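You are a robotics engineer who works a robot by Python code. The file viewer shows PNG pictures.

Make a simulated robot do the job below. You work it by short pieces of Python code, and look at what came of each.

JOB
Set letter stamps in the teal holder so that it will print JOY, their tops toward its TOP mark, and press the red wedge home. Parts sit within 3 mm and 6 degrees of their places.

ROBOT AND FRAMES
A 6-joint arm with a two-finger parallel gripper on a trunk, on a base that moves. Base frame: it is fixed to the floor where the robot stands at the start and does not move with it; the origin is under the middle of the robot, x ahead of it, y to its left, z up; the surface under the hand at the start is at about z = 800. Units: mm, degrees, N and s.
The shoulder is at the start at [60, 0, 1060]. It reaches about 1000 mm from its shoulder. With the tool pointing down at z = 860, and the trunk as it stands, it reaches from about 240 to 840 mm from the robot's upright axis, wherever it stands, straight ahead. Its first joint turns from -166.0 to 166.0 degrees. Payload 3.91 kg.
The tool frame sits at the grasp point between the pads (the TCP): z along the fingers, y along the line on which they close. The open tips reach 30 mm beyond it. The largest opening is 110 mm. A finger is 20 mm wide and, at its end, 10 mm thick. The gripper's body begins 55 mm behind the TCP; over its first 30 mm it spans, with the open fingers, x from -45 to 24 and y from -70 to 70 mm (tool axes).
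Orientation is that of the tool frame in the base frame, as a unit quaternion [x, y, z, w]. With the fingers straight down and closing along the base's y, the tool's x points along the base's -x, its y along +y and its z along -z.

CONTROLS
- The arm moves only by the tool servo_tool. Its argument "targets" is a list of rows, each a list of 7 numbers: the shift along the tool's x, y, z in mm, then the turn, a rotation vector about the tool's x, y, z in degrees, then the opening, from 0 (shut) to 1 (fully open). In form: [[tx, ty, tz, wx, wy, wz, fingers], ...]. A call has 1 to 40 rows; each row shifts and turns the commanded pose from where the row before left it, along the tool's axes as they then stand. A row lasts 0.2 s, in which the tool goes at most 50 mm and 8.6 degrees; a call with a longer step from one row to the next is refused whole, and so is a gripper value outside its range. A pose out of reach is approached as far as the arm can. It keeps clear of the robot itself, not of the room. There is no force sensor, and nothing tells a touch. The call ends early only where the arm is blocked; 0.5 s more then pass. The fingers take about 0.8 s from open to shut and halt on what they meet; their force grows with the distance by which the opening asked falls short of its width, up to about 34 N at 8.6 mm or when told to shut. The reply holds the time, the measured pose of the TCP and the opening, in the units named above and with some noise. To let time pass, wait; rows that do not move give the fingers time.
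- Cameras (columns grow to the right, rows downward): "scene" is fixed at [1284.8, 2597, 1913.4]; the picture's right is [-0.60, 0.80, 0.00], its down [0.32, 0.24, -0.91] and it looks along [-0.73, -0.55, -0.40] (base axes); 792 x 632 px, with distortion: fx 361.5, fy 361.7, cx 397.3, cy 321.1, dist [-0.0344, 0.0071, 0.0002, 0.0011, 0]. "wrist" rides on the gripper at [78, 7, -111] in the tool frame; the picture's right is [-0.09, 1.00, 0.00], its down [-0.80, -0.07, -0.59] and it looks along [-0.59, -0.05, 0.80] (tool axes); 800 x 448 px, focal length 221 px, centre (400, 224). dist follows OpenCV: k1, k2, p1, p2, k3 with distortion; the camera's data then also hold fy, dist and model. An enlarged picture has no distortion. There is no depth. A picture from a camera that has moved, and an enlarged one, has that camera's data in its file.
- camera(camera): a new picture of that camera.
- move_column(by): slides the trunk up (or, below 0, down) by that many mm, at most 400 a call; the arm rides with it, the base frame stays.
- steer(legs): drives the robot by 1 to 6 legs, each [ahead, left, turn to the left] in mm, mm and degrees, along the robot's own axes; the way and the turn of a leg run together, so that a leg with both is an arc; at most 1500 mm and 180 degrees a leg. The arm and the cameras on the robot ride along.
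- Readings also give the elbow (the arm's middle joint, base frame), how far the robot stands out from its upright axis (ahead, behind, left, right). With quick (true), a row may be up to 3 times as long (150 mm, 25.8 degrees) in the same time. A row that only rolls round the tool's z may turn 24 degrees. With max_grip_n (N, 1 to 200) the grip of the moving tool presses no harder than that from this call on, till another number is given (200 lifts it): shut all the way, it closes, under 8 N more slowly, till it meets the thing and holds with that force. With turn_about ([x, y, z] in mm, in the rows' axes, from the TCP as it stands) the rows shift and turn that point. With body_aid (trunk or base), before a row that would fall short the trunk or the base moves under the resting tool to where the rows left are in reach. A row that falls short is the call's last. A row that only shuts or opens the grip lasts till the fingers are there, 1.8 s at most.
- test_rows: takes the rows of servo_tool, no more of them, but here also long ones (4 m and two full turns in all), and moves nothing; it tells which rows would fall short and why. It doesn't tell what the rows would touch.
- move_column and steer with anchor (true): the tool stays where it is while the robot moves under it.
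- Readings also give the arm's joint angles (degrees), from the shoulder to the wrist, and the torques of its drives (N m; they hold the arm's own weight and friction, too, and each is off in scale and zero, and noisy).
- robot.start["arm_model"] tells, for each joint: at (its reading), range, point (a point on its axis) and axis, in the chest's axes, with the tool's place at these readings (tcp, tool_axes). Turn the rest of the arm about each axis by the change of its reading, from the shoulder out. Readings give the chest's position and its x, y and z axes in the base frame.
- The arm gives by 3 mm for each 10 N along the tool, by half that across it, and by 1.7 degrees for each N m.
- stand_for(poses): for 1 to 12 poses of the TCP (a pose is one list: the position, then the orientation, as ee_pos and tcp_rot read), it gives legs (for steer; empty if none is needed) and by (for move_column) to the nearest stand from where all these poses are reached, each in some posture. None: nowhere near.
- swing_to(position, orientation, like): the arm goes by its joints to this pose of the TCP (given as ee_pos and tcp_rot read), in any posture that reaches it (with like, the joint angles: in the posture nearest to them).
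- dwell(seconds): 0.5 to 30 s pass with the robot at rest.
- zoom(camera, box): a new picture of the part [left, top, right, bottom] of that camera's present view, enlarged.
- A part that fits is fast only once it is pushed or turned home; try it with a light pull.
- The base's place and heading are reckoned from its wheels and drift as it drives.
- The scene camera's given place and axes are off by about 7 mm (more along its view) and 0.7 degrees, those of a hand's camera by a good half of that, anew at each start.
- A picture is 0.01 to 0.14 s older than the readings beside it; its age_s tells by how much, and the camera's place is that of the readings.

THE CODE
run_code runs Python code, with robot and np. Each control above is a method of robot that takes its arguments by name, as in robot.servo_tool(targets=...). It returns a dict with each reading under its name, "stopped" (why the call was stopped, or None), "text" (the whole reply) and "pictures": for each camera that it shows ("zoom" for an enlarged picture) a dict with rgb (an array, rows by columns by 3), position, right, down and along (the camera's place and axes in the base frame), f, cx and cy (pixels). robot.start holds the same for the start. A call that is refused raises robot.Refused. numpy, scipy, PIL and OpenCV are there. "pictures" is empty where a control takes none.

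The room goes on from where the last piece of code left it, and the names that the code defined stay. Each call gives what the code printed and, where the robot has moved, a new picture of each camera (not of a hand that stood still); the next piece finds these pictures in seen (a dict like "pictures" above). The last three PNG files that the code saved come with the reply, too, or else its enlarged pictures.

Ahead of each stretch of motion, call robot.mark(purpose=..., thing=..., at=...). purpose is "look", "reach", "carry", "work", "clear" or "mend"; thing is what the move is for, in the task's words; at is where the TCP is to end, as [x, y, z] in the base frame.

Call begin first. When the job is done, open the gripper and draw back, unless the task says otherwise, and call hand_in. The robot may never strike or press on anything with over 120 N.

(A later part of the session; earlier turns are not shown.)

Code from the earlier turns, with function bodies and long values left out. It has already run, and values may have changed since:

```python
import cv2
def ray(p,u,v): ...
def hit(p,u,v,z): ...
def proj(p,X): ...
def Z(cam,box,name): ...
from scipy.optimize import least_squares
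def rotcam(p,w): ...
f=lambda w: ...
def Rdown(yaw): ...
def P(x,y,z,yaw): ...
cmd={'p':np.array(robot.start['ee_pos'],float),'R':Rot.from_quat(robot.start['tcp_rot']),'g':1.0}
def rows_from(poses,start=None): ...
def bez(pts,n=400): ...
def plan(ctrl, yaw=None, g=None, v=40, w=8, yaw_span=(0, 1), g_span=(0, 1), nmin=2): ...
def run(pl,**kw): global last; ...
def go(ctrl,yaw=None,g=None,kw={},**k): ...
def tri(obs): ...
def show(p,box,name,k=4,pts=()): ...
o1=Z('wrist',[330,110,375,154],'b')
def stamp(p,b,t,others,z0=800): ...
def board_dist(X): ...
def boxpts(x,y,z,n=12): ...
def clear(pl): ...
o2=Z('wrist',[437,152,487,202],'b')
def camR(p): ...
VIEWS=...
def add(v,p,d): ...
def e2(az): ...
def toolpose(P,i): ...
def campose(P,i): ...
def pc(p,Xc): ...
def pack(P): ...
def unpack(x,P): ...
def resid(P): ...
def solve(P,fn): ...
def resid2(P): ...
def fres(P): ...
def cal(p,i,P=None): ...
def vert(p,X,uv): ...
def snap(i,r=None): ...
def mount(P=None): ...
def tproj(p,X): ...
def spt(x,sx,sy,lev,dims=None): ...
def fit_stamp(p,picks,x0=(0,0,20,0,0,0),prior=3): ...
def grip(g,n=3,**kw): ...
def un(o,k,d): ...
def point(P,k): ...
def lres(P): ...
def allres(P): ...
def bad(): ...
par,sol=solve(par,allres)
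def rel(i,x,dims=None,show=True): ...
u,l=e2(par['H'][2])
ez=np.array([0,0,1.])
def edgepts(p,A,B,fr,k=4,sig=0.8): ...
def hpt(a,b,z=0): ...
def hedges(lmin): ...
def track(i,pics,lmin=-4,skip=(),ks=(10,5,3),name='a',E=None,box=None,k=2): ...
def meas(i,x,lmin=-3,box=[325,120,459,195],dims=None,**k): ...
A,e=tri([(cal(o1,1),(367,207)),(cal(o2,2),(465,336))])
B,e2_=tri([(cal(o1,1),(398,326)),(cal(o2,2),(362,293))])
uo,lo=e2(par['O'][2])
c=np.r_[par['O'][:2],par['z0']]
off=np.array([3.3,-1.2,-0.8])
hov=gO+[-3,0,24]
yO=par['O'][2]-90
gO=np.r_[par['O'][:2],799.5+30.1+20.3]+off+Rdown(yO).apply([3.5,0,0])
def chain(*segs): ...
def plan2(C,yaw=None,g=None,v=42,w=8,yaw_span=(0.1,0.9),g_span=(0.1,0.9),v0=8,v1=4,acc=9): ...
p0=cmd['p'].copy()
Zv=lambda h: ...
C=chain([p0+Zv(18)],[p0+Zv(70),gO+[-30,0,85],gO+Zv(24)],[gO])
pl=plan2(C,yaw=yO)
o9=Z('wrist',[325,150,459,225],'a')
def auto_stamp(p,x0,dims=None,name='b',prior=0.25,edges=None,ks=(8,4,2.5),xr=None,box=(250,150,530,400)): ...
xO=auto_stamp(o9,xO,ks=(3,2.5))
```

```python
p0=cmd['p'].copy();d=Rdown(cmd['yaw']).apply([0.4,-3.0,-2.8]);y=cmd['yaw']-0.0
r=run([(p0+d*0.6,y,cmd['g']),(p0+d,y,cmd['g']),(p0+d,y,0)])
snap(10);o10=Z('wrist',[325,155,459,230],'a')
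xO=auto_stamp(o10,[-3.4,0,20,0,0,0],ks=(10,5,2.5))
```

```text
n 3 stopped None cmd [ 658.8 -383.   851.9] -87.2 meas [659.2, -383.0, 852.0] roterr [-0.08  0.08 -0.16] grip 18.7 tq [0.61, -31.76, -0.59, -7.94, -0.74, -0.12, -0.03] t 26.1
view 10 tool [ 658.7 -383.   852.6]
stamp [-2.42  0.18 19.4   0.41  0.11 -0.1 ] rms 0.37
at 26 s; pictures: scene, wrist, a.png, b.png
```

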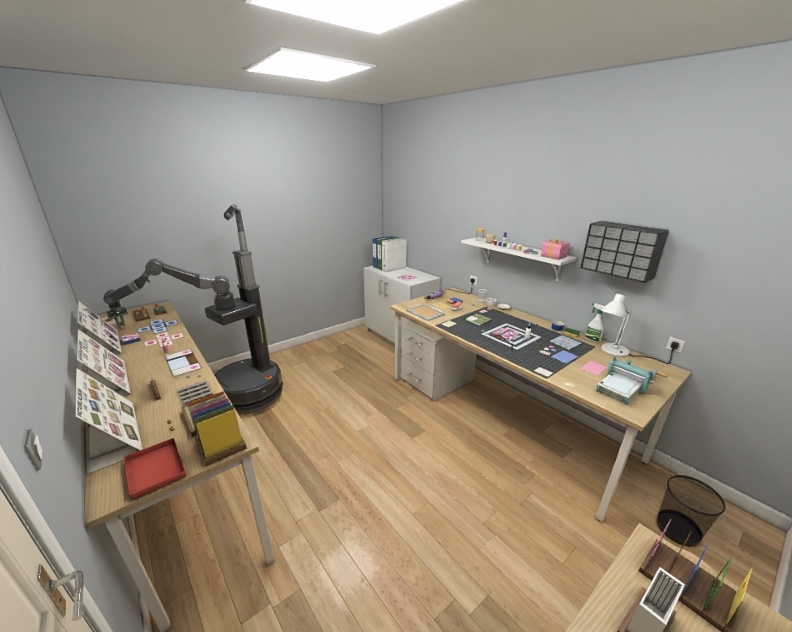

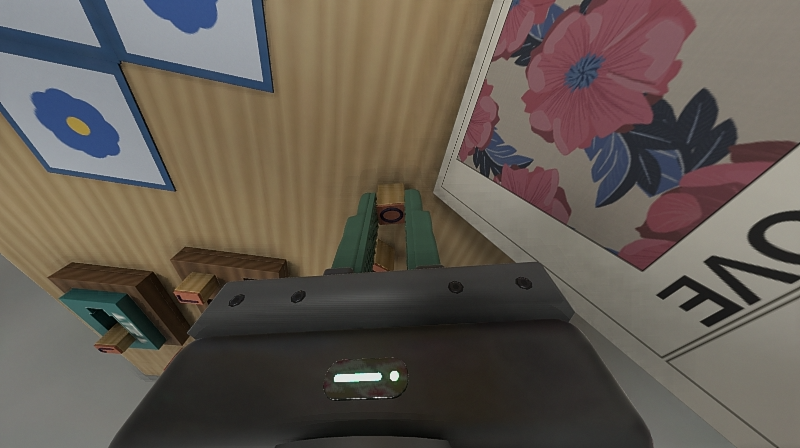

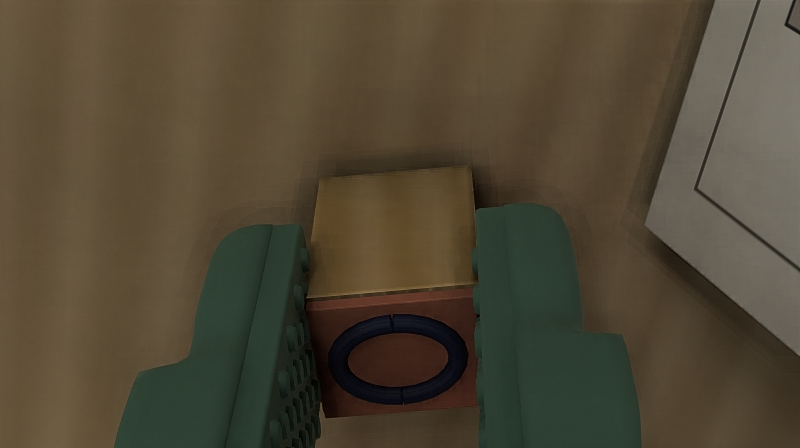

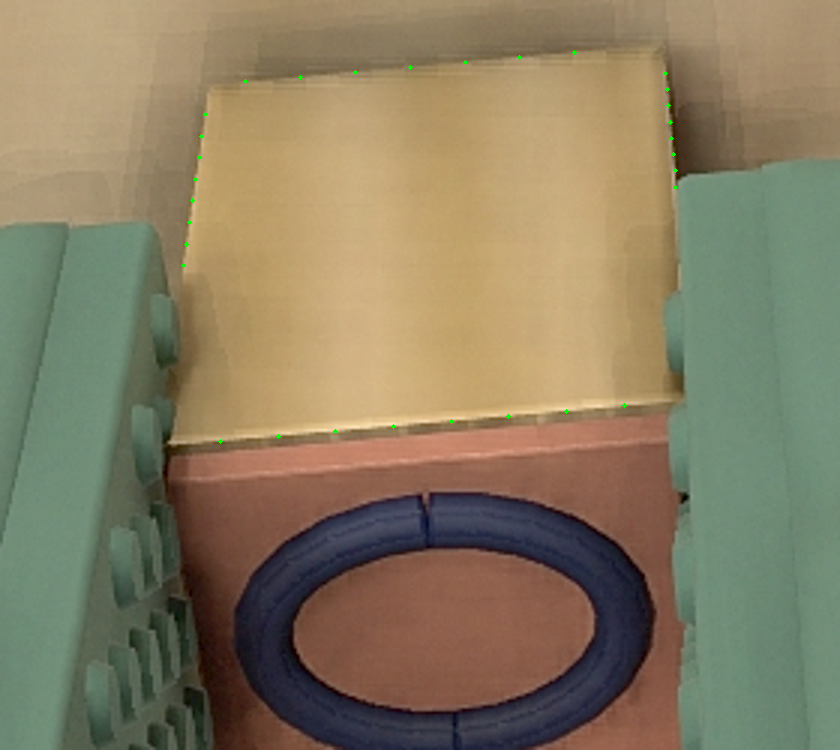

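```python
offs=np.array([VIEWS[i]['cmd']-toolpose(par,i)[0] for i in (5,6,7,8)]);print(offs.round(2));offH=offs.mean(0)
yH=-103.9+0.15
def cmd_for(x,a,b,z,dims=None,yaw=None):
    Rt=toolpose(par,7)[1]
    return hpt(a,b,z)-Rt.apply(spt(x,0,0,0,dims=dims))+offH
dst=cmd_for(xO,0,4,3.0);print(dst)
p0=cmd['p'].copy()
C=chain([p0+Zv(12)],[p0+[-5,0,85],dst+Zv(75),dst+Zv(22)],[dst])
pl=plan2(C,yaw=yH,v1=3)
print(clear([(q,y,g) for q,y,g in pl]));print(np.array([q for q,y,g in pl]).round().tolist())
robot.mark(purpose='carry',thing='letter stamp O',at=dst.tolist())
r=run(pl)
snap(11);m=Z('wrist',[322,135,456,210],'c');VIEWS[11]['m']=m;par['v11']=par['v7'].copy()
o11=Z('wrist',[325,155,459,230],'c')
xO=auto_stamp(o11,xO,ks=(5,2.5))
track(11,[m],lmin=14,ks=(10,7,3));o=rel(11,xO)
```

```text
[[ 3.02 -1.9  -0.12]
 [ 3.8  -2.43 -0.54]
 [ 3.25 -0.59 -0.97]
 [ 3.05 -1.48 -0.36]]
[ 353.21001443 -514.44016767  885.12984716]
[17, 33, 60, 94, 132, 171, 208, 245, 277, 304, 326, 337, 334, 329, 327]
[[659.0, -383.0, 864.0], [651.0, -386.0, 882.0], [630.0, -395.0, 899.0], [599.0, -408.0, 913.0], [563.0, -423.0, 923.0], [526.0, -439.0, 930.0], [489.0, -455.0, 934.0], [453.0, -471.0, 936.0], [421.0, -485.0, 935.0], [393.0, -497.0, 932.0], [371.0, -507.0, 926.0], [356.0, -513.0, 915.0], [353.0, -514.0, 901.0], [353.0, -514.0, 890.0], [353.0, -514.0, 885.0]]
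n 15 stopped None cmd [ 353.2 -514.4  885.1] -103.8 meas [353.6, -511.6, 883.4] roterr [0.11 0.23 0.26] grip 18.7 tq [-0.5, -26.49, -0.38, -7.0, -0.83, 0.07, 0.01] t 29.6
view 11 tool [ 352.4 -512.6  884.9]
stamp [-2.4   0.21 19.38  0.46  0.2  -0.06] rms 0.18
v [-1.44  0.61 -1.11 -0.    0.01 -0.02] {'pl': (-0.1, 5), 'pr': (0.1, 5), 'sl': (0.2, 4), 'sr': (0.1, 5), 'se': (0.2, 6), 'shl': (-0.1, 2), 'shr': (0.4, 2), 'ol': (-0.0, 14), 'or': (-0.1, 14)}
(1, -1, 0) [-9.12 13.02  1.4 ]
(1, 1, 0) [10.88 13.07  1.13]
(-1, -1, 0) [-9.08 -2.93  1.32]
(-1, 1, 0) [10.92 -2.88  1.05]
(0, 0, 0) [0.9  5.07 1.23]
(0, 0, 1) [ 1.31  4.93 31.32]
at 30 s; pictures: scene, wrist, c.png, b.png, a.png
```

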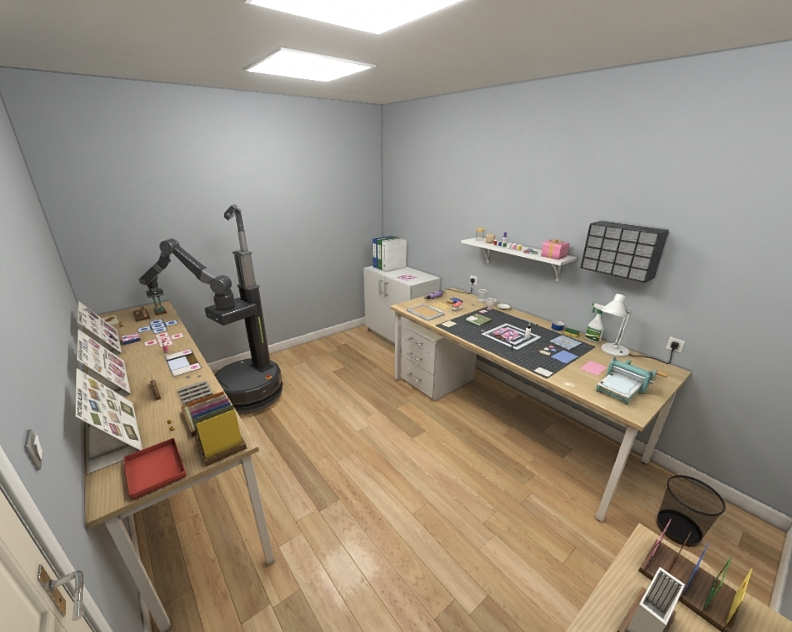

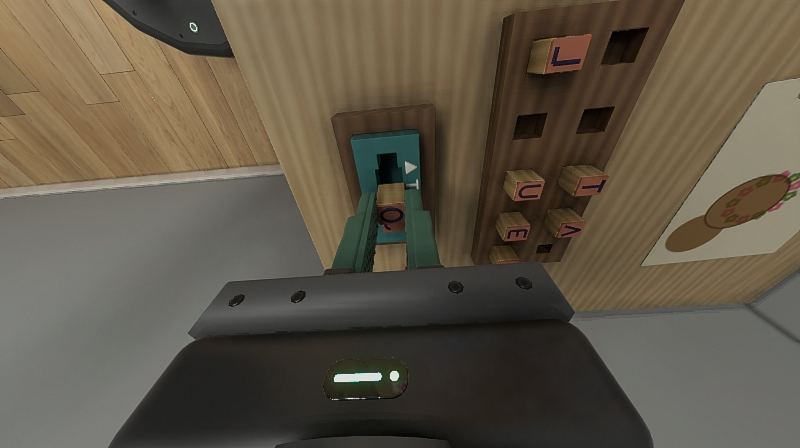

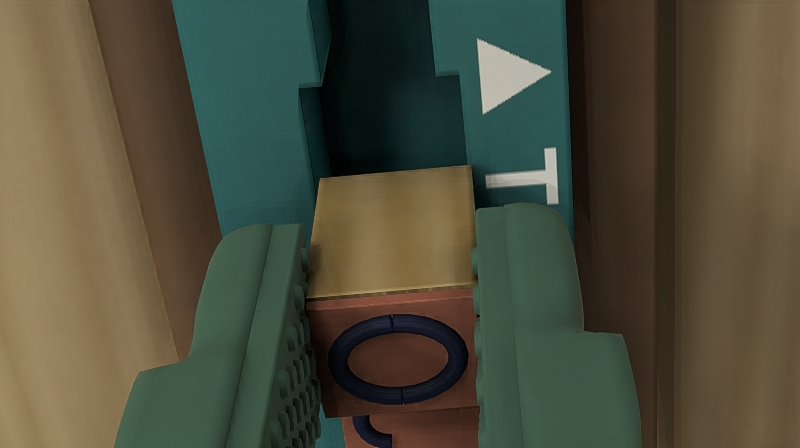

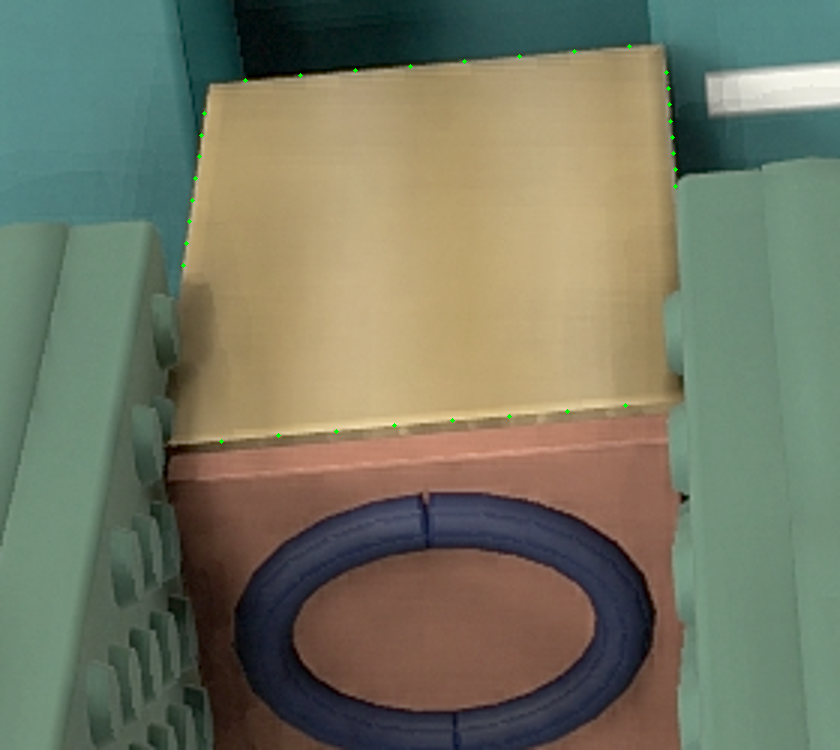

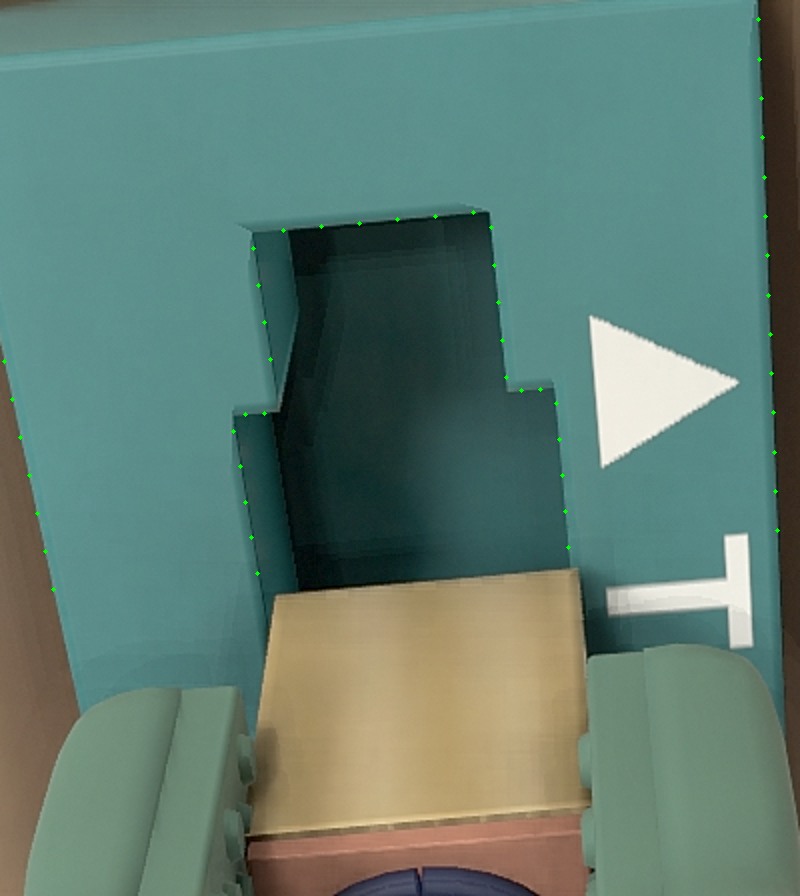

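```python
p0=cmd['p'].copy();y=cmd['yaw']-0.1;d=-u*0.7-l*1.0
r=run([(p0+d,y,0),(p0+d-ez*1.3,y,0),(p0+d-ez*3.2,y,0)])
def meas(i,x,lmin,box=[322,135,456,210],dims=None,prev=None,refit=True,**k):
    snap(i);m=Z('wrist',box,'c');VIEWS[i]['m']=m;par['v%d'%i]=par['v%d'%(i-1 if prev is None else prev)].copy()
    s_=Z('wrist',[325,155,459,230],'c');VIEWS[i]['s']=s_
    if refit:x=auto_stamp(s_,x,ks=(4,2.5),dims=dims)
    track(i,[m],lmin=lmin,ks=(10,7,3),**k);return x,rel(i,x,dims)
_,o=meas(12,xO,14)
```

```text
n 3 stopped None cmd [ 352.3 -515.2  881.9] -103.8 meas [350.3, -513.3, 881.7] roterr [ 0.2   0.3  -0.21] grip 18.7 tq [0.62, -26.35, -0.96, -6.95, -0.69, -0.04, -0.09] t 30.4
view 12 tool [ 349.8 -513.3  882.1]
stamp [-2.51  0.19 19.57  0.47  0.24 -0.05] rms 0.15
v [-2.04 -0.84 -6.76  0.   -0.   -0.04] {'pl': (2.3, 1), 'pr': (-0.1, 2), 'sl': (-1.1, 4), 'sr': (-0.1, 3), 'se': (0.2, 6), 'shl': (-1.5, 2), 'shr': (2.1, 1), 'ol': (0.0, 14), 'or': (-0.1, 13)}
(1, -1, 0) [-11.74  10.25  -7.26]
(1, 1, 0) [ 8.25 10.12 -7.55]
(-1, -1, 0) [-11.85  -5.7   -7.36]
(-1, 1, 0) [ 8.15 -5.83 -7.65]
(0, 0, 0) [-1.8   2.21 -7.46]
(0, 0, 1) [-1.35  2.02 22.64]
at 30 s; pictures: scene, wrist, c.png, b.png, a.png
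```

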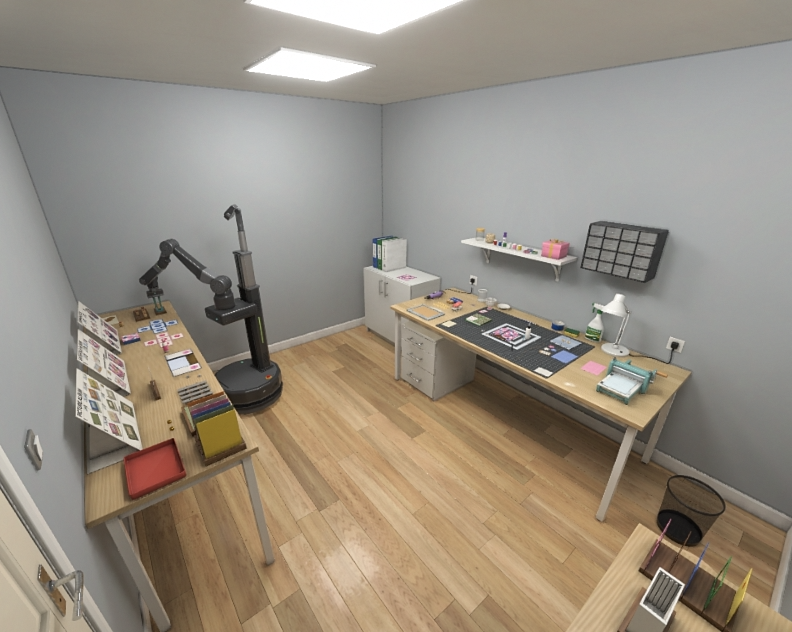

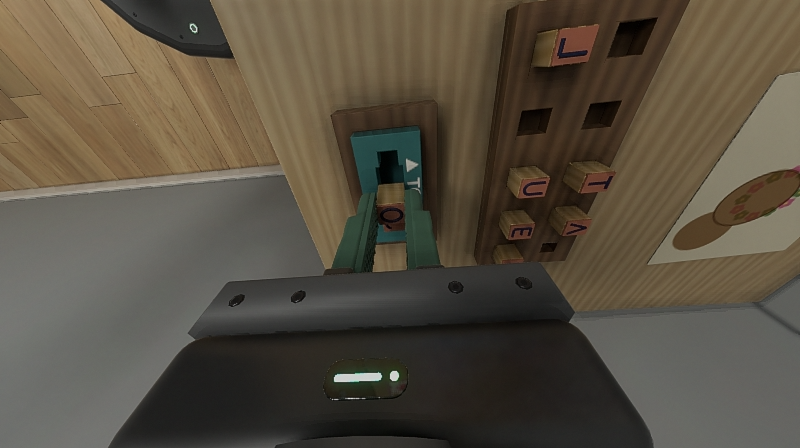

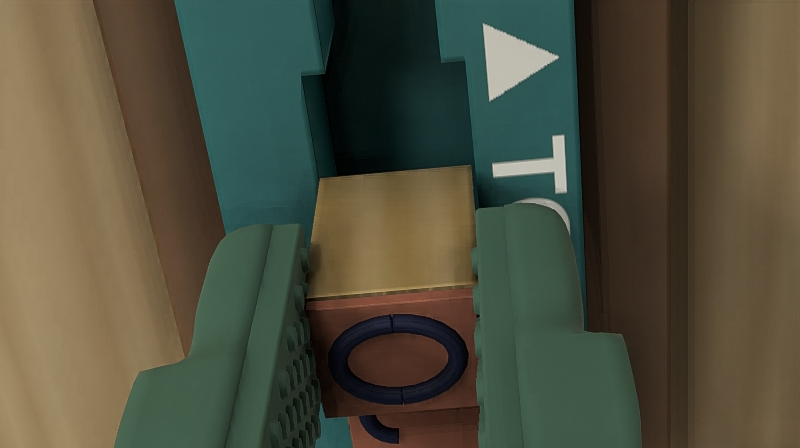

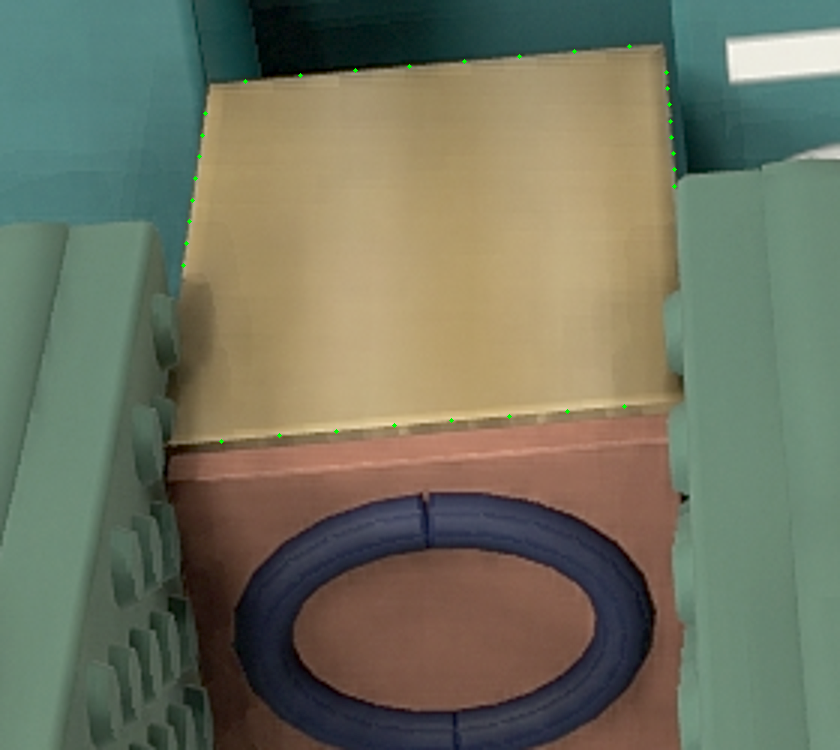

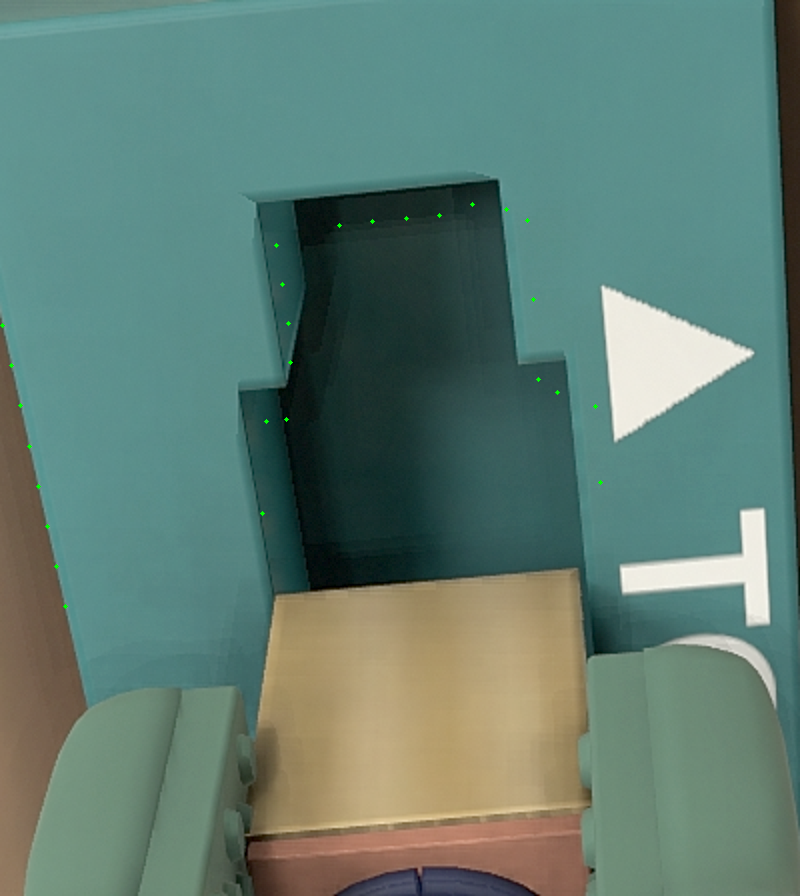

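```python
def init_view(i,p,picks):
    key='v%d'%i
    def f(x):
        P=dict(par);P[key]=x;t,R=campose(P,i)
        return np.concatenate([pc(p,R.inv().apply(point(par,k)-t))-uv for k,uv in picks.items()]+[x/[1,1,1,.1,.1,.1]])
    s_=least_squares(f,np.zeros(6));par[key]=s_.x;print('init',s_.x.round(2),np.abs(s_.fun).max().round(1))
m=VIEWS[12]['m']
init_view(12,m,un((200,0),2,{('Hw',-1,1):(258,202),('Hw',1,1):(499,180),('Hs',-1):(286,386),('Hp',-1,1):(239,390),('Hs',1):(518,363),('Hp',1,1):(566,360)}))
track(12,[m],lmin=14,ks=(4,3));o=rel(12,xO)
# white triangle as a landmark for later starts of the fit
def whitetri(p,guess):
    g=p['rgb'].min(2);mask=(g>0.55*g[:].max()).astype(np.uint8)&((p['rgb'].max(2).astype(int)-g)<45)
    n,lab,st,ce=cv2.connectedComponentsWithStats(mask.astype(np.uint8));c=[(np.linalg.norm(ce[j]-guess),j) for j in range(1,n) if st[j,4]>1200]
    return ce[min(c)[1]]+.5
c=whitetri(m,np.array([528,180]));TRI=hit(cal(m,12),*c,par['H'][3]);print(c,TRI)
```

```text
init [-0.32 -0.62  0.64 -0.    0.    0.01] 0.6
v [-0.45 -0.93 -0.42 -0.    0.01 -0.  ] {'pl': (-0.1, 5), 'pr': (0.1, 5), 'sl': (0.2, 4), 'sr': (0.1, 5), 'se': (0.1, 6), 'shl': (-0.2, 2), 'shr': (0.4, 2), 'ol': (-0.0, 14), 'or': (-0.1, 13)}
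(1, -1, 0) [-10.16  10.62  -0.73]
(1, 1, 0) [ 9.84 10.5  -1.03]
(-1, -1, 0) [-10.25  -5.33  -0.82]
(-1, 1, 0) [ 9.74 -5.45 -1.11]
(0, 0, 0) [-0.21  2.59 -0.92]
(0, 0, 1) [ 0.24  2.42 29.17]
[528.64280891 180.07089804] [ 369.13482217 -498.83630289  833.1248056 ]
at 30 s; pictures: a.png
```

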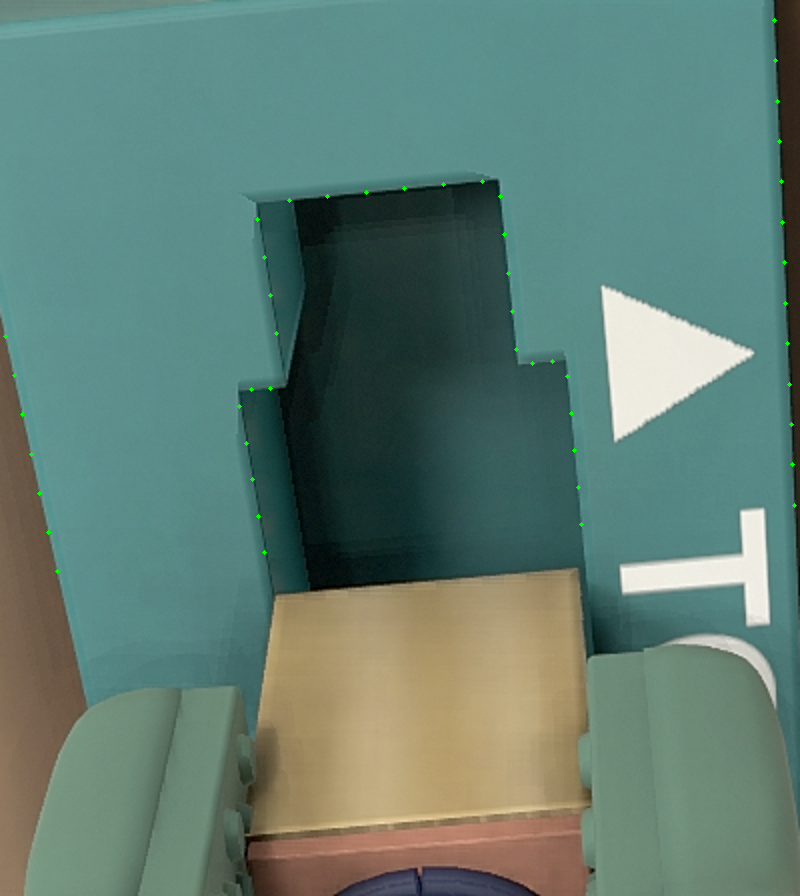

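```python
def meas(i,x,lmin,box=[322,135,456,210],dims=None,prev=None,refit=True,**k):
    snap(i);m=Z('wrist',box,'c');VIEWS[i]['m']=m;key='v%d'%i;par[key]=np.array([-.7,-.3,-.3,0,0,0])
    s_=Z('wrist',[325,155,459,230],'c');VIEWS[i]['s']=s_
    if refit:x=auto_stamp(s_,x,ks=(4,2.5),dims=dims)
    try:
        mc=cal(m,i);c=whitetri(m,proj(mc,TRI));dd=TRI-hit(mc,*c,TRI[2])
        if np.linalg.norm(dd)<4:par[key][:3]+=dd
    except Exception as e:print('no triangle')
    track(i,[m],lmin=lmin,ks=(8,5,3),**k);return x,rel(i,x,dims)
p0=cmd['p'].copy();y=cmd['yaw']+0.2;d=u*0.2
r=run([(p0+d-ez*1.5,y,0),(p0+d-ez*4,y,0)])
_,o=meas(13,xO,14)
```

```text
n 2 stopped None cmd [ 352.5 -515.3  877.9] -103.6 meas [350.7, -513.5, 879.0] roterr [ 0.2   0.3  -0.41] grip 18.7 tq [0.69, -26.04, -1.21, -7.27, -0.72, -0.14, -0.08] t 31.3
view 13 tool [ 350.6 -513.9  878. ]
stamp [-2.53  0.19 19.61  0.49  0.24 -0.03] rms 0.15
v [-1.37 -0.33  0.6  -0.    0.01 -0.02] {'pl': (-0.0, 5), 'pr': (0.1, 5), 'sl': (0.1, 4), 'sr': (0.2, 5), 'se': (0.1, 7), 'shl': (-0.2, 2), 'shr': (0.3, 2), 'ol': (-0.0, 14), 'or': (-0.1, 13)}
(1, -1, 0) [-10.19  10.45  -4.01]
(1, 1, 0) [ 9.81 10.33 -4.3 ]
(-1, -1, 0) [-10.28  -5.5   -4.1 ]
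(-1, 1, 0) [ 9.71 -5.62 -4.38]
(0, 0, 0) [-0.24  2.41 -4.2 ]
(0, 0, 1) [ 0.19  2.24 25.9 ]
at 31 s; pictures: scene, wrist, c.png, b.png, a.png
```

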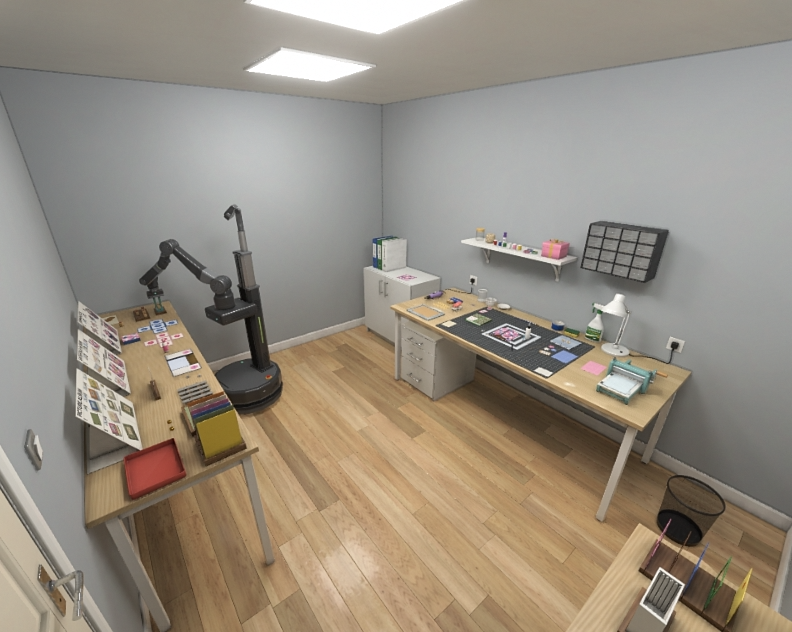

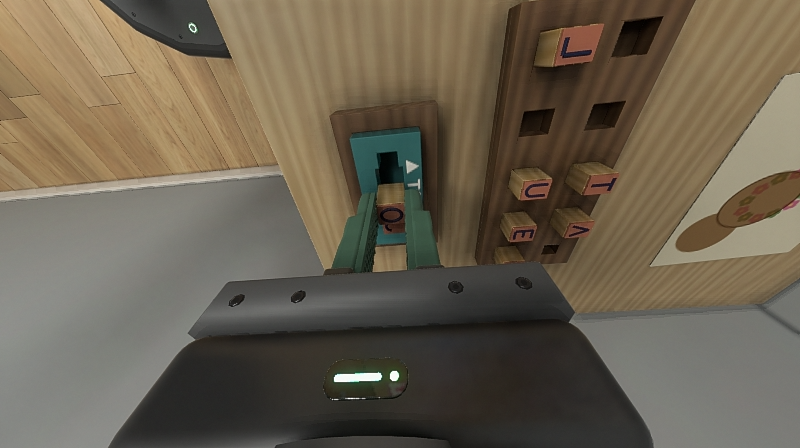

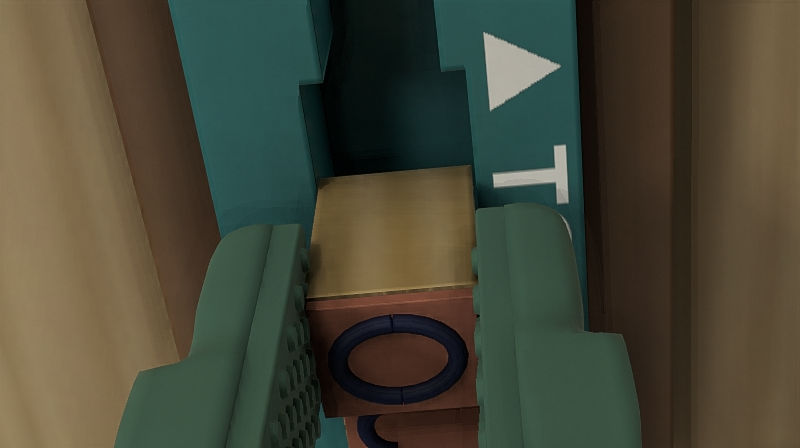

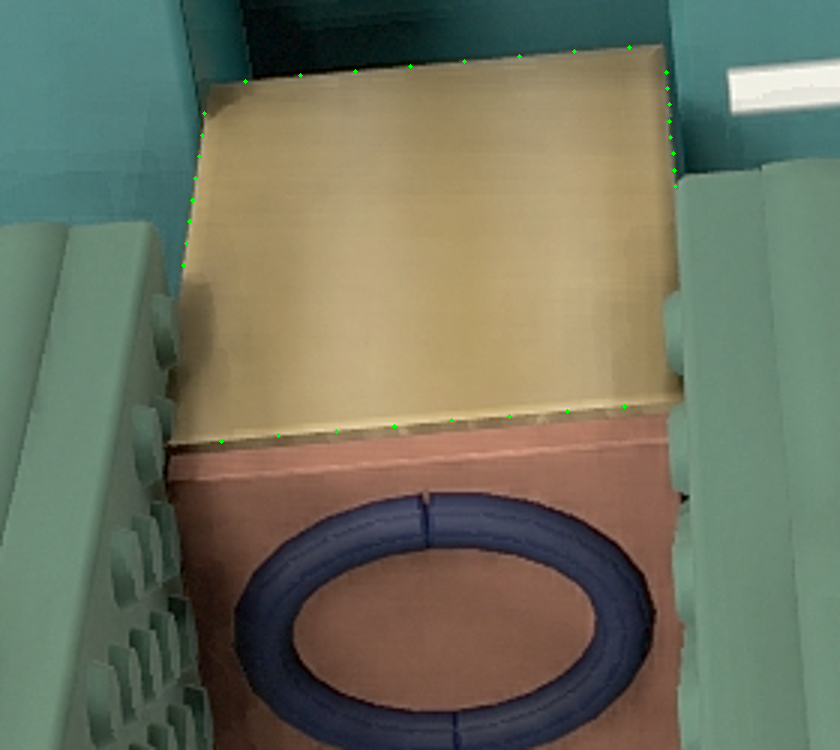

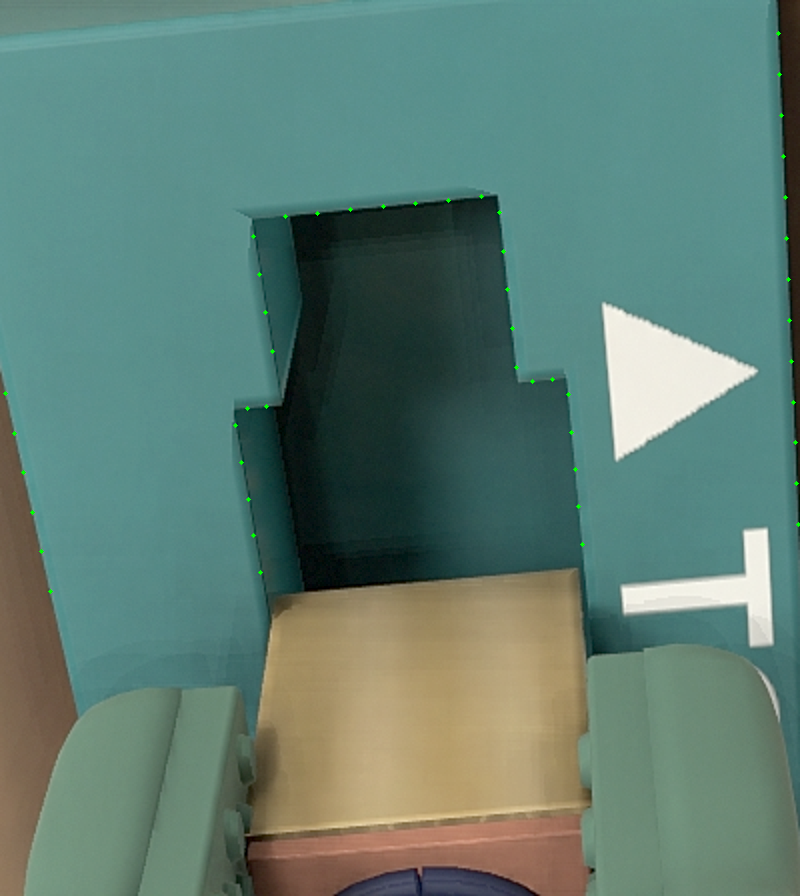

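```python
p0=cmd['p'].copy();y=cmd['yaw']
r=run([(p0-ez*3,y,0),(p0-ez*7,y,0),(p0-ez*10.5-l*0.3,y,0),(p0-ez*12.4-l*1.2,y,0),(p0-ez*12.6-l*2.8,y,0),(p0-ez*12.6-l*4.2,y,0)])
xO2,o=meas(14,xO,14)
```

```text
n 6 stopped None cmd [ 351.5 -519.4  865.3] -103.6 meas [349.1, -516.4, 864.7] roterr [ 0.2   0.3  -0.32] grip 18.7 tq [0.83, -26.33, -0.58, -6.33, -0.71, -0.28, -0.04] t 32.7
view 14 tool [ 349.9 -517.3  866.5]
stamp [-3.38 -0.03 21.08  0.49  0.49 -0.04] rms 0.37
v [-1.2  -0.28 -0.16 -0.    0.01  0.01] {'pl': (0.1, 5), 'pr': (0.2, 5), 'sl': (0.1, 4), 'sr': (0.2, 6), 'se': (0.1, 7), 'shl': (-0.3, 2), 'shr': (0.4, 2), 'ol': (-0.1, 14), 'or': (-0.2, 13)}
(1, -1, 0) [-10.1    6.33 -17.75]
(1, 1, 0) [  9.9    6.23 -18.01]
(-1, -1, 0) [-10.18  -9.62 -17.92]
(-1, 1, 0) [  9.82  -9.72 -18.17]
(0, 0, 0) [ -0.14  -1.69 -17.96]
(0, 0, 1) [ 0.25 -2.   12.13]
at 33 s; pictures: scene, wrist, c.png, b.png, a.png
```

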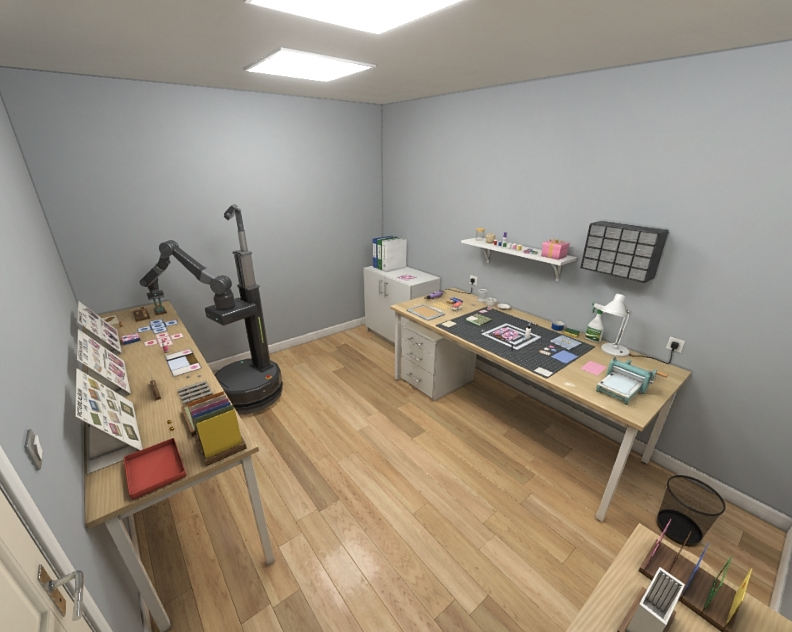

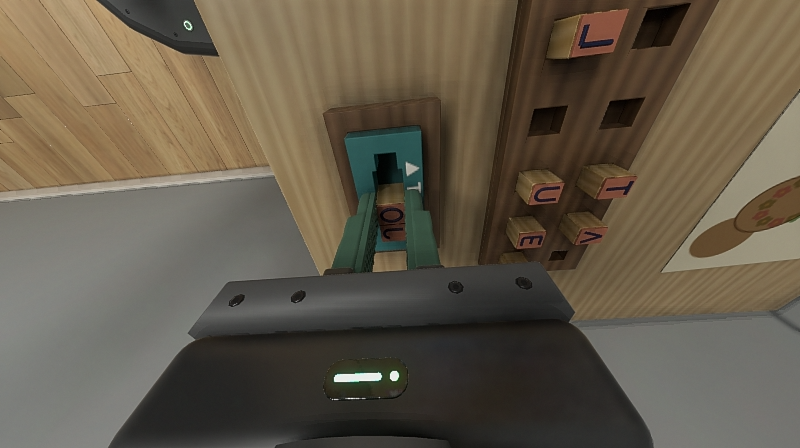

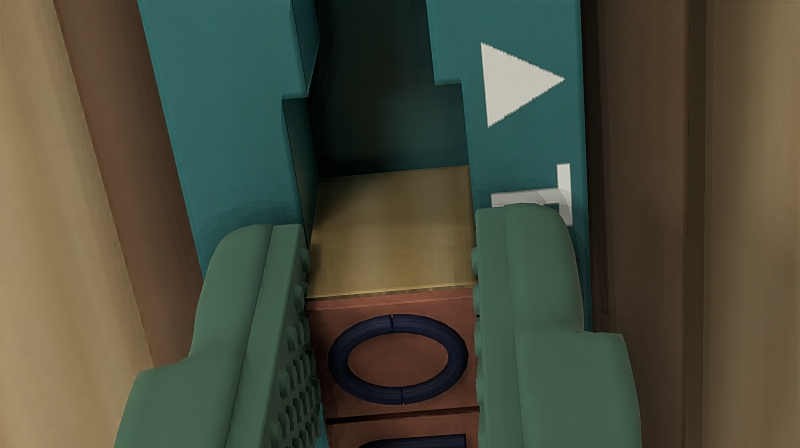

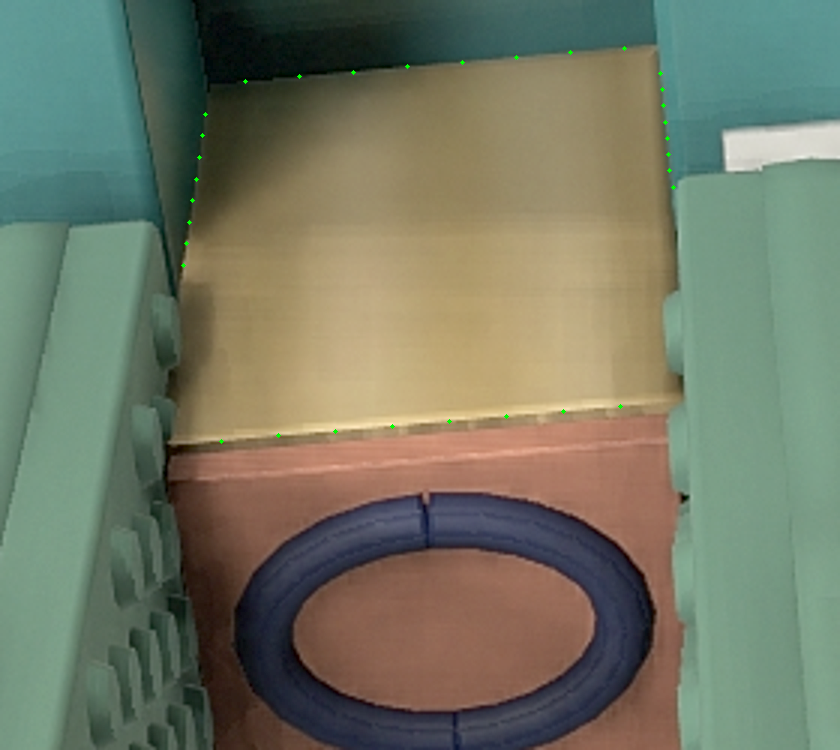

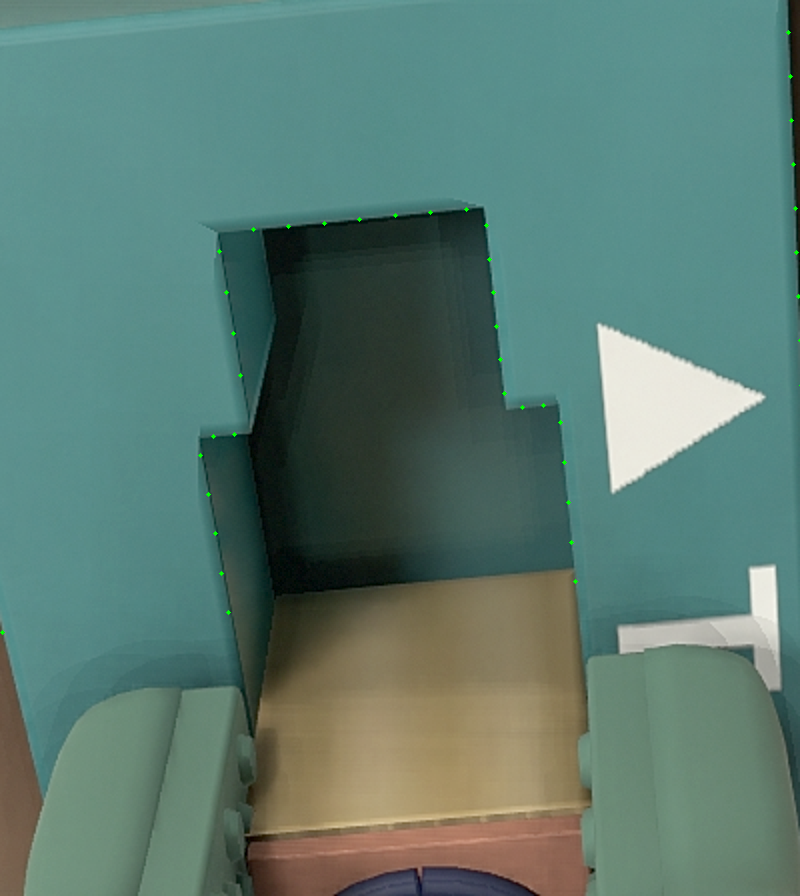

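```python
print(rel(14,xO,show=False)[(0,0,0)])
robot.mark(purpose='clear',thing='letter stamp O',at=(cmd['p']+[0,0,30]).tolist())
r=grip(34/110,n=1)
k15=Z('wrist',[325,165,459,240],'b')
yY=par['Y'][2]-90
gY=np.r_[par['Y'][:2],852.0]+[0.8,-1.3,0]+Rdown(yY).apply([3.7,0,0])
p0=cmd['p'].copy()
C=chain([p0+Zv(18)],[p0+Zv(70),gY+[-10,0,80],gY+Zv(24)],[gY])
pl=plan2(C,yaw=yY)
print(clear(pl));print(np.array([q for q,y,g in pl]).round().tolist())
assert min(clear(pl))>12
robot.mark(purpose='reach',thing='letter stamp Y',at=gY.tolist())
r=run(pl)
snap(15);y15=Z('wrist',[325,160,459,235],'a')
```

```text
[  0.12199751  -0.86052264 -16.26146604]
n 1 stopped None cmd [ 351.5 -519.4  865.3] -103.6 meas [349.0, -516.5, 864.8] roterr [0.02 0.16 0.  ] grip 33.9 tq [0.17, -27.19, -0.33, -6.06, -0.71, -0.01, -0.07] t 33.5
[327, 329, 311, 278, 241, 202, 162, 126, 94, 67, 45, 34, 28, 25]
[[352.0, -519.0, 877.0], [358.0, -518.0, 896.0], [383.0, -511.0, 908.0], [418.0, -502.0, 916.0], [457.0, -492.0, 920.0], [497.0, -481.0, 920.0], [536.0, -471.0, 918.0], [571.0, -462.0, 913.0], [601.0, -455.0, 907.0], [625.0, -449.0, 898.0], [642.0, -445.0, 885.0], [646.0, -444.0, 870.0], [646.0, -444.0, 858.0], [646.0, -444.0, 852.0]]
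n 14 stopped None cmd [ 646.4 -444.2  852. ] -131.2 meas [646.2, -442.2, 852.1] roterr [ 0.15 -0.06  0.12] grip 33.9 tq [-0.03, -32.16, -0.3, -9.03, -0.8, -0.06, -0.1] t 36.7
view 15 tool [ 645.9 -442.9  853.1]
at 37 s; pictures: scene, wrist, b.png, a.png
```

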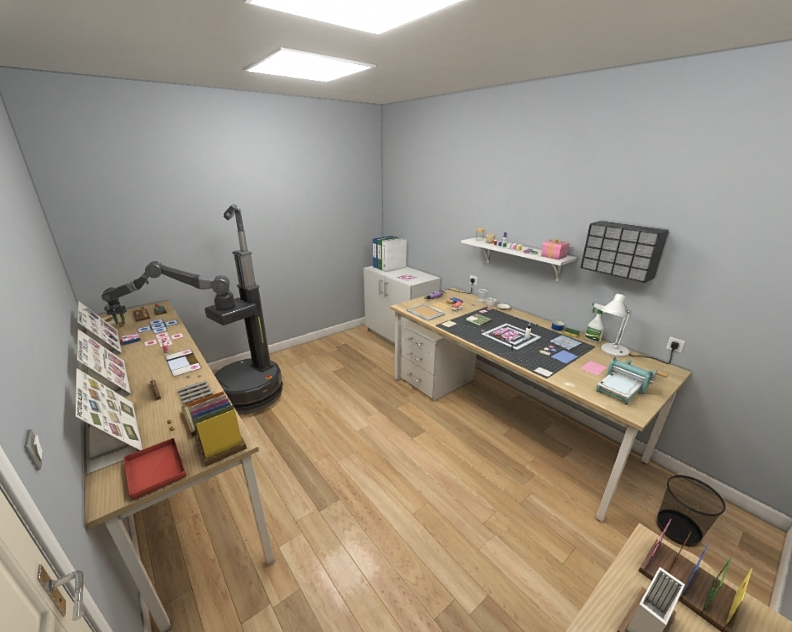

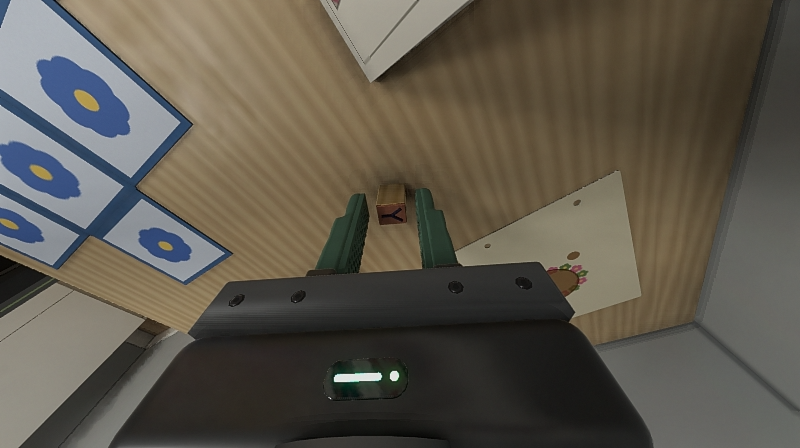

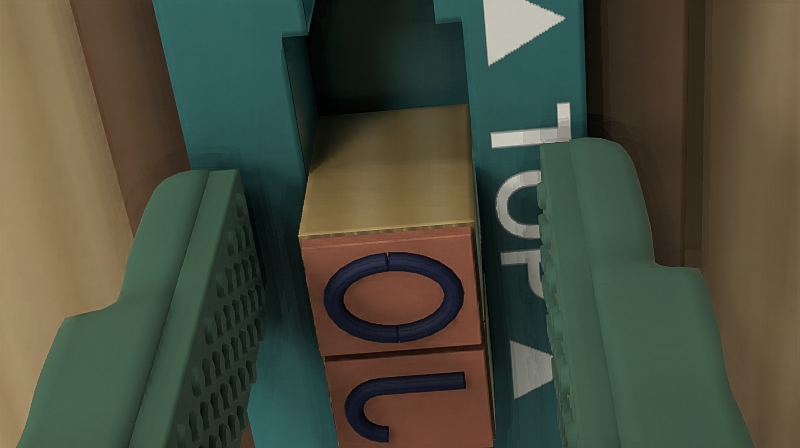

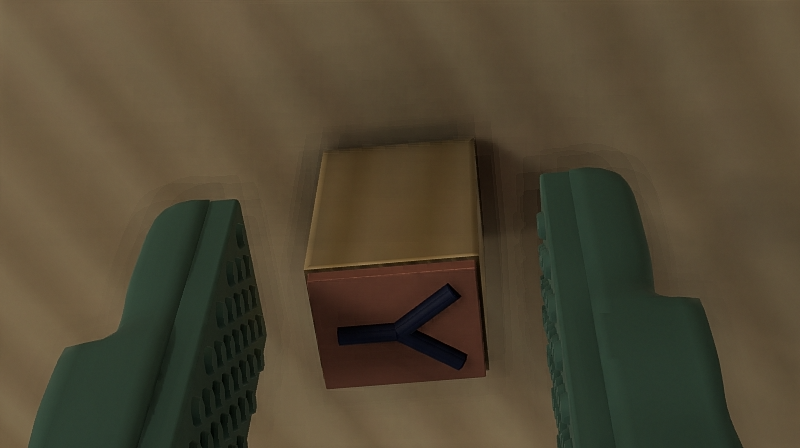

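```python
xY=fit_stamp(y15,{(1,-1,0):(323,152),(1,1,0):(474,139),(1,-1,1):(304,270),(1,1,1):(478,256),(-1,1,1):(488,370)},prior=0.3)
xY=auto_stamp(y15,xY,ks=(3,2.5),box=(250,120,530,400))
```

```text
stamp in tool [-3.790e+00 -2.000e-02  2.128e+01 -1.400e-01 -7.000e-02  2.000e-02] res 0.66
stamp [-2.75  0.3  19.54 -0.03 -0.25 -0.09] rms 0.56
at 37 s; pictures: b.png
```

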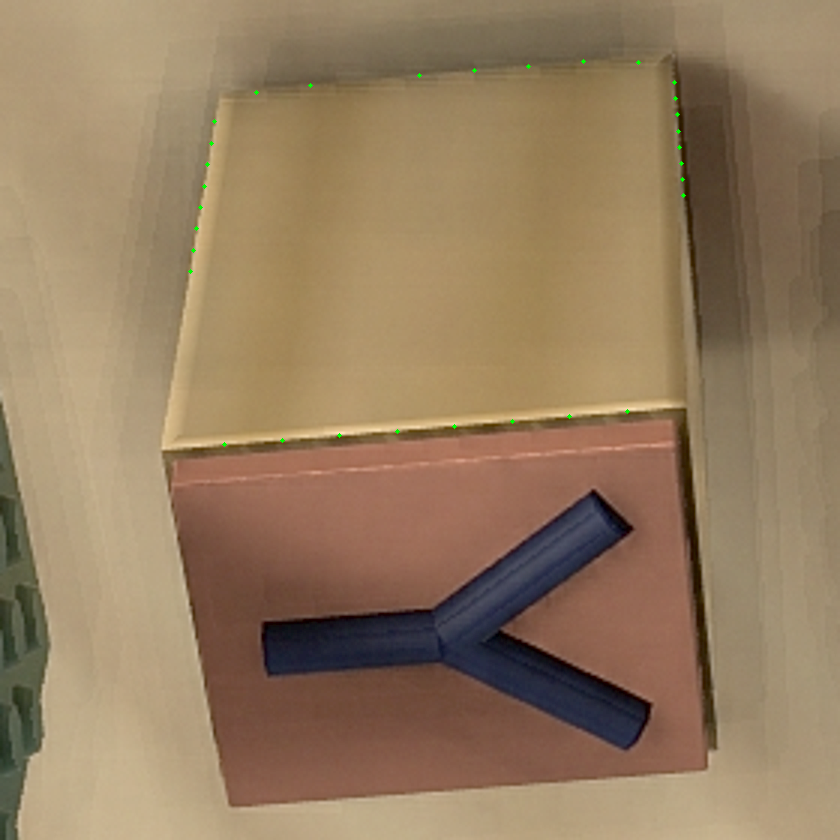

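```python
p0=cmd['p'].copy();y=cmd['yaw']
r=run([(p0+Rdown(y).apply([0.3,0,0]),y,0)])
assert 17<r['grip_width']<21
snap(16);y16=Z('wrist',[325,155,459,230],'a')
xY=auto_stamp(y16,[-3.2,0.1,20.2,0.3,0,0],ks=(10,5,2.5))
offs=np.array([VIEWS[i]['cmd']-toolpose(par,i)[0] for i in (5,6,7,11,12,13)]);print(offs.round(2));offH=offs.mean(0)
assert xY[0]<-2 and 18.3<xY[2]<22.5
dst=cmd_for(xY,0,19.2,3.2);print(dst)
p0=cmd['p'].copy()
C=chain([p0+Zv(12)],[p0+[-5,0,85],dst+Zv(75),dst+Zv(22)],[dst])
pl=plan2(C,yaw=-103.7,v1=3)
robot.mark(purpose='carry',thing='letter stamp Y',at=dst.tolist())
r=run(pl)
xY,o=meas(17,xY,24,box=[322,145,456,220],skip=('pl','pr','shl','shr'))
```

```text
n 1 stopped None cmd [ 646.6 -444.   852. ] -131.2 meas [645.9, -441.3, 851.4] roterr [ 0.15 -0.06  0.12] grip 19.0 tq [0.62, -32.4, -1.04, -8.3, -0.87, -0.04, -0.06] t 37.5
view 16 tool [ 645.8 -442.6  853.3]
stamp [-3.57  0.08 20.2   0.25 -0.48  0.79] rms 0.77
[[ 3.02 -1.9  -0.12]
 [ 3.8  -2.43 -0.54]
 [ 3.25 -0.59 -0.97]
 [ 2.29 -2.41  1.3 ]
 [ 2.96 -1.01  0.25]
 [ 3.21 -1.04 -0.71]]
[ 356.97354554 -498.22762688  886.49226564]
n 14 stopped None cmd [ 357.  -498.2  886.5] -103.7 meas [356.7, -495.6, 885.6] roterr [-0.05  0.25  0.05] grip 18.8 tq [0.14, -26.0, -0.95, -6.55, -0.66, -0.12, -0.01] t 40.6
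view 17 tool [ 353.5 -496.5  887. ]
stamp [-3.52  0.08 20.12  0.23 -0.36  0.81] rms 0.21
v [ 1.38  0.5  -0.61  0.   -0.   -0.  ] {'sl': (0.4, 3), 'sr': (0.1, 4), 'se': (0.0, 6), 'ol': (-0.1, 11), 'or': (-0.0, 11)}
(1, -1, 0) [-8.9  28.19  3.09]
(1, 1, 0) [11.1  27.89  2.9 ]
(-1, -1, 0) [-9.14 12.24  3.21]
(-1, 1, 0) [10.86 11.94  3.02]
(0, 0, 0) [ 0.98 20.06  3.05]
(0, 0, 1) [ 1.27 20.28 33.15]
at 41 s; pictures: scene, wrist, c.png, b.png, a.png
```

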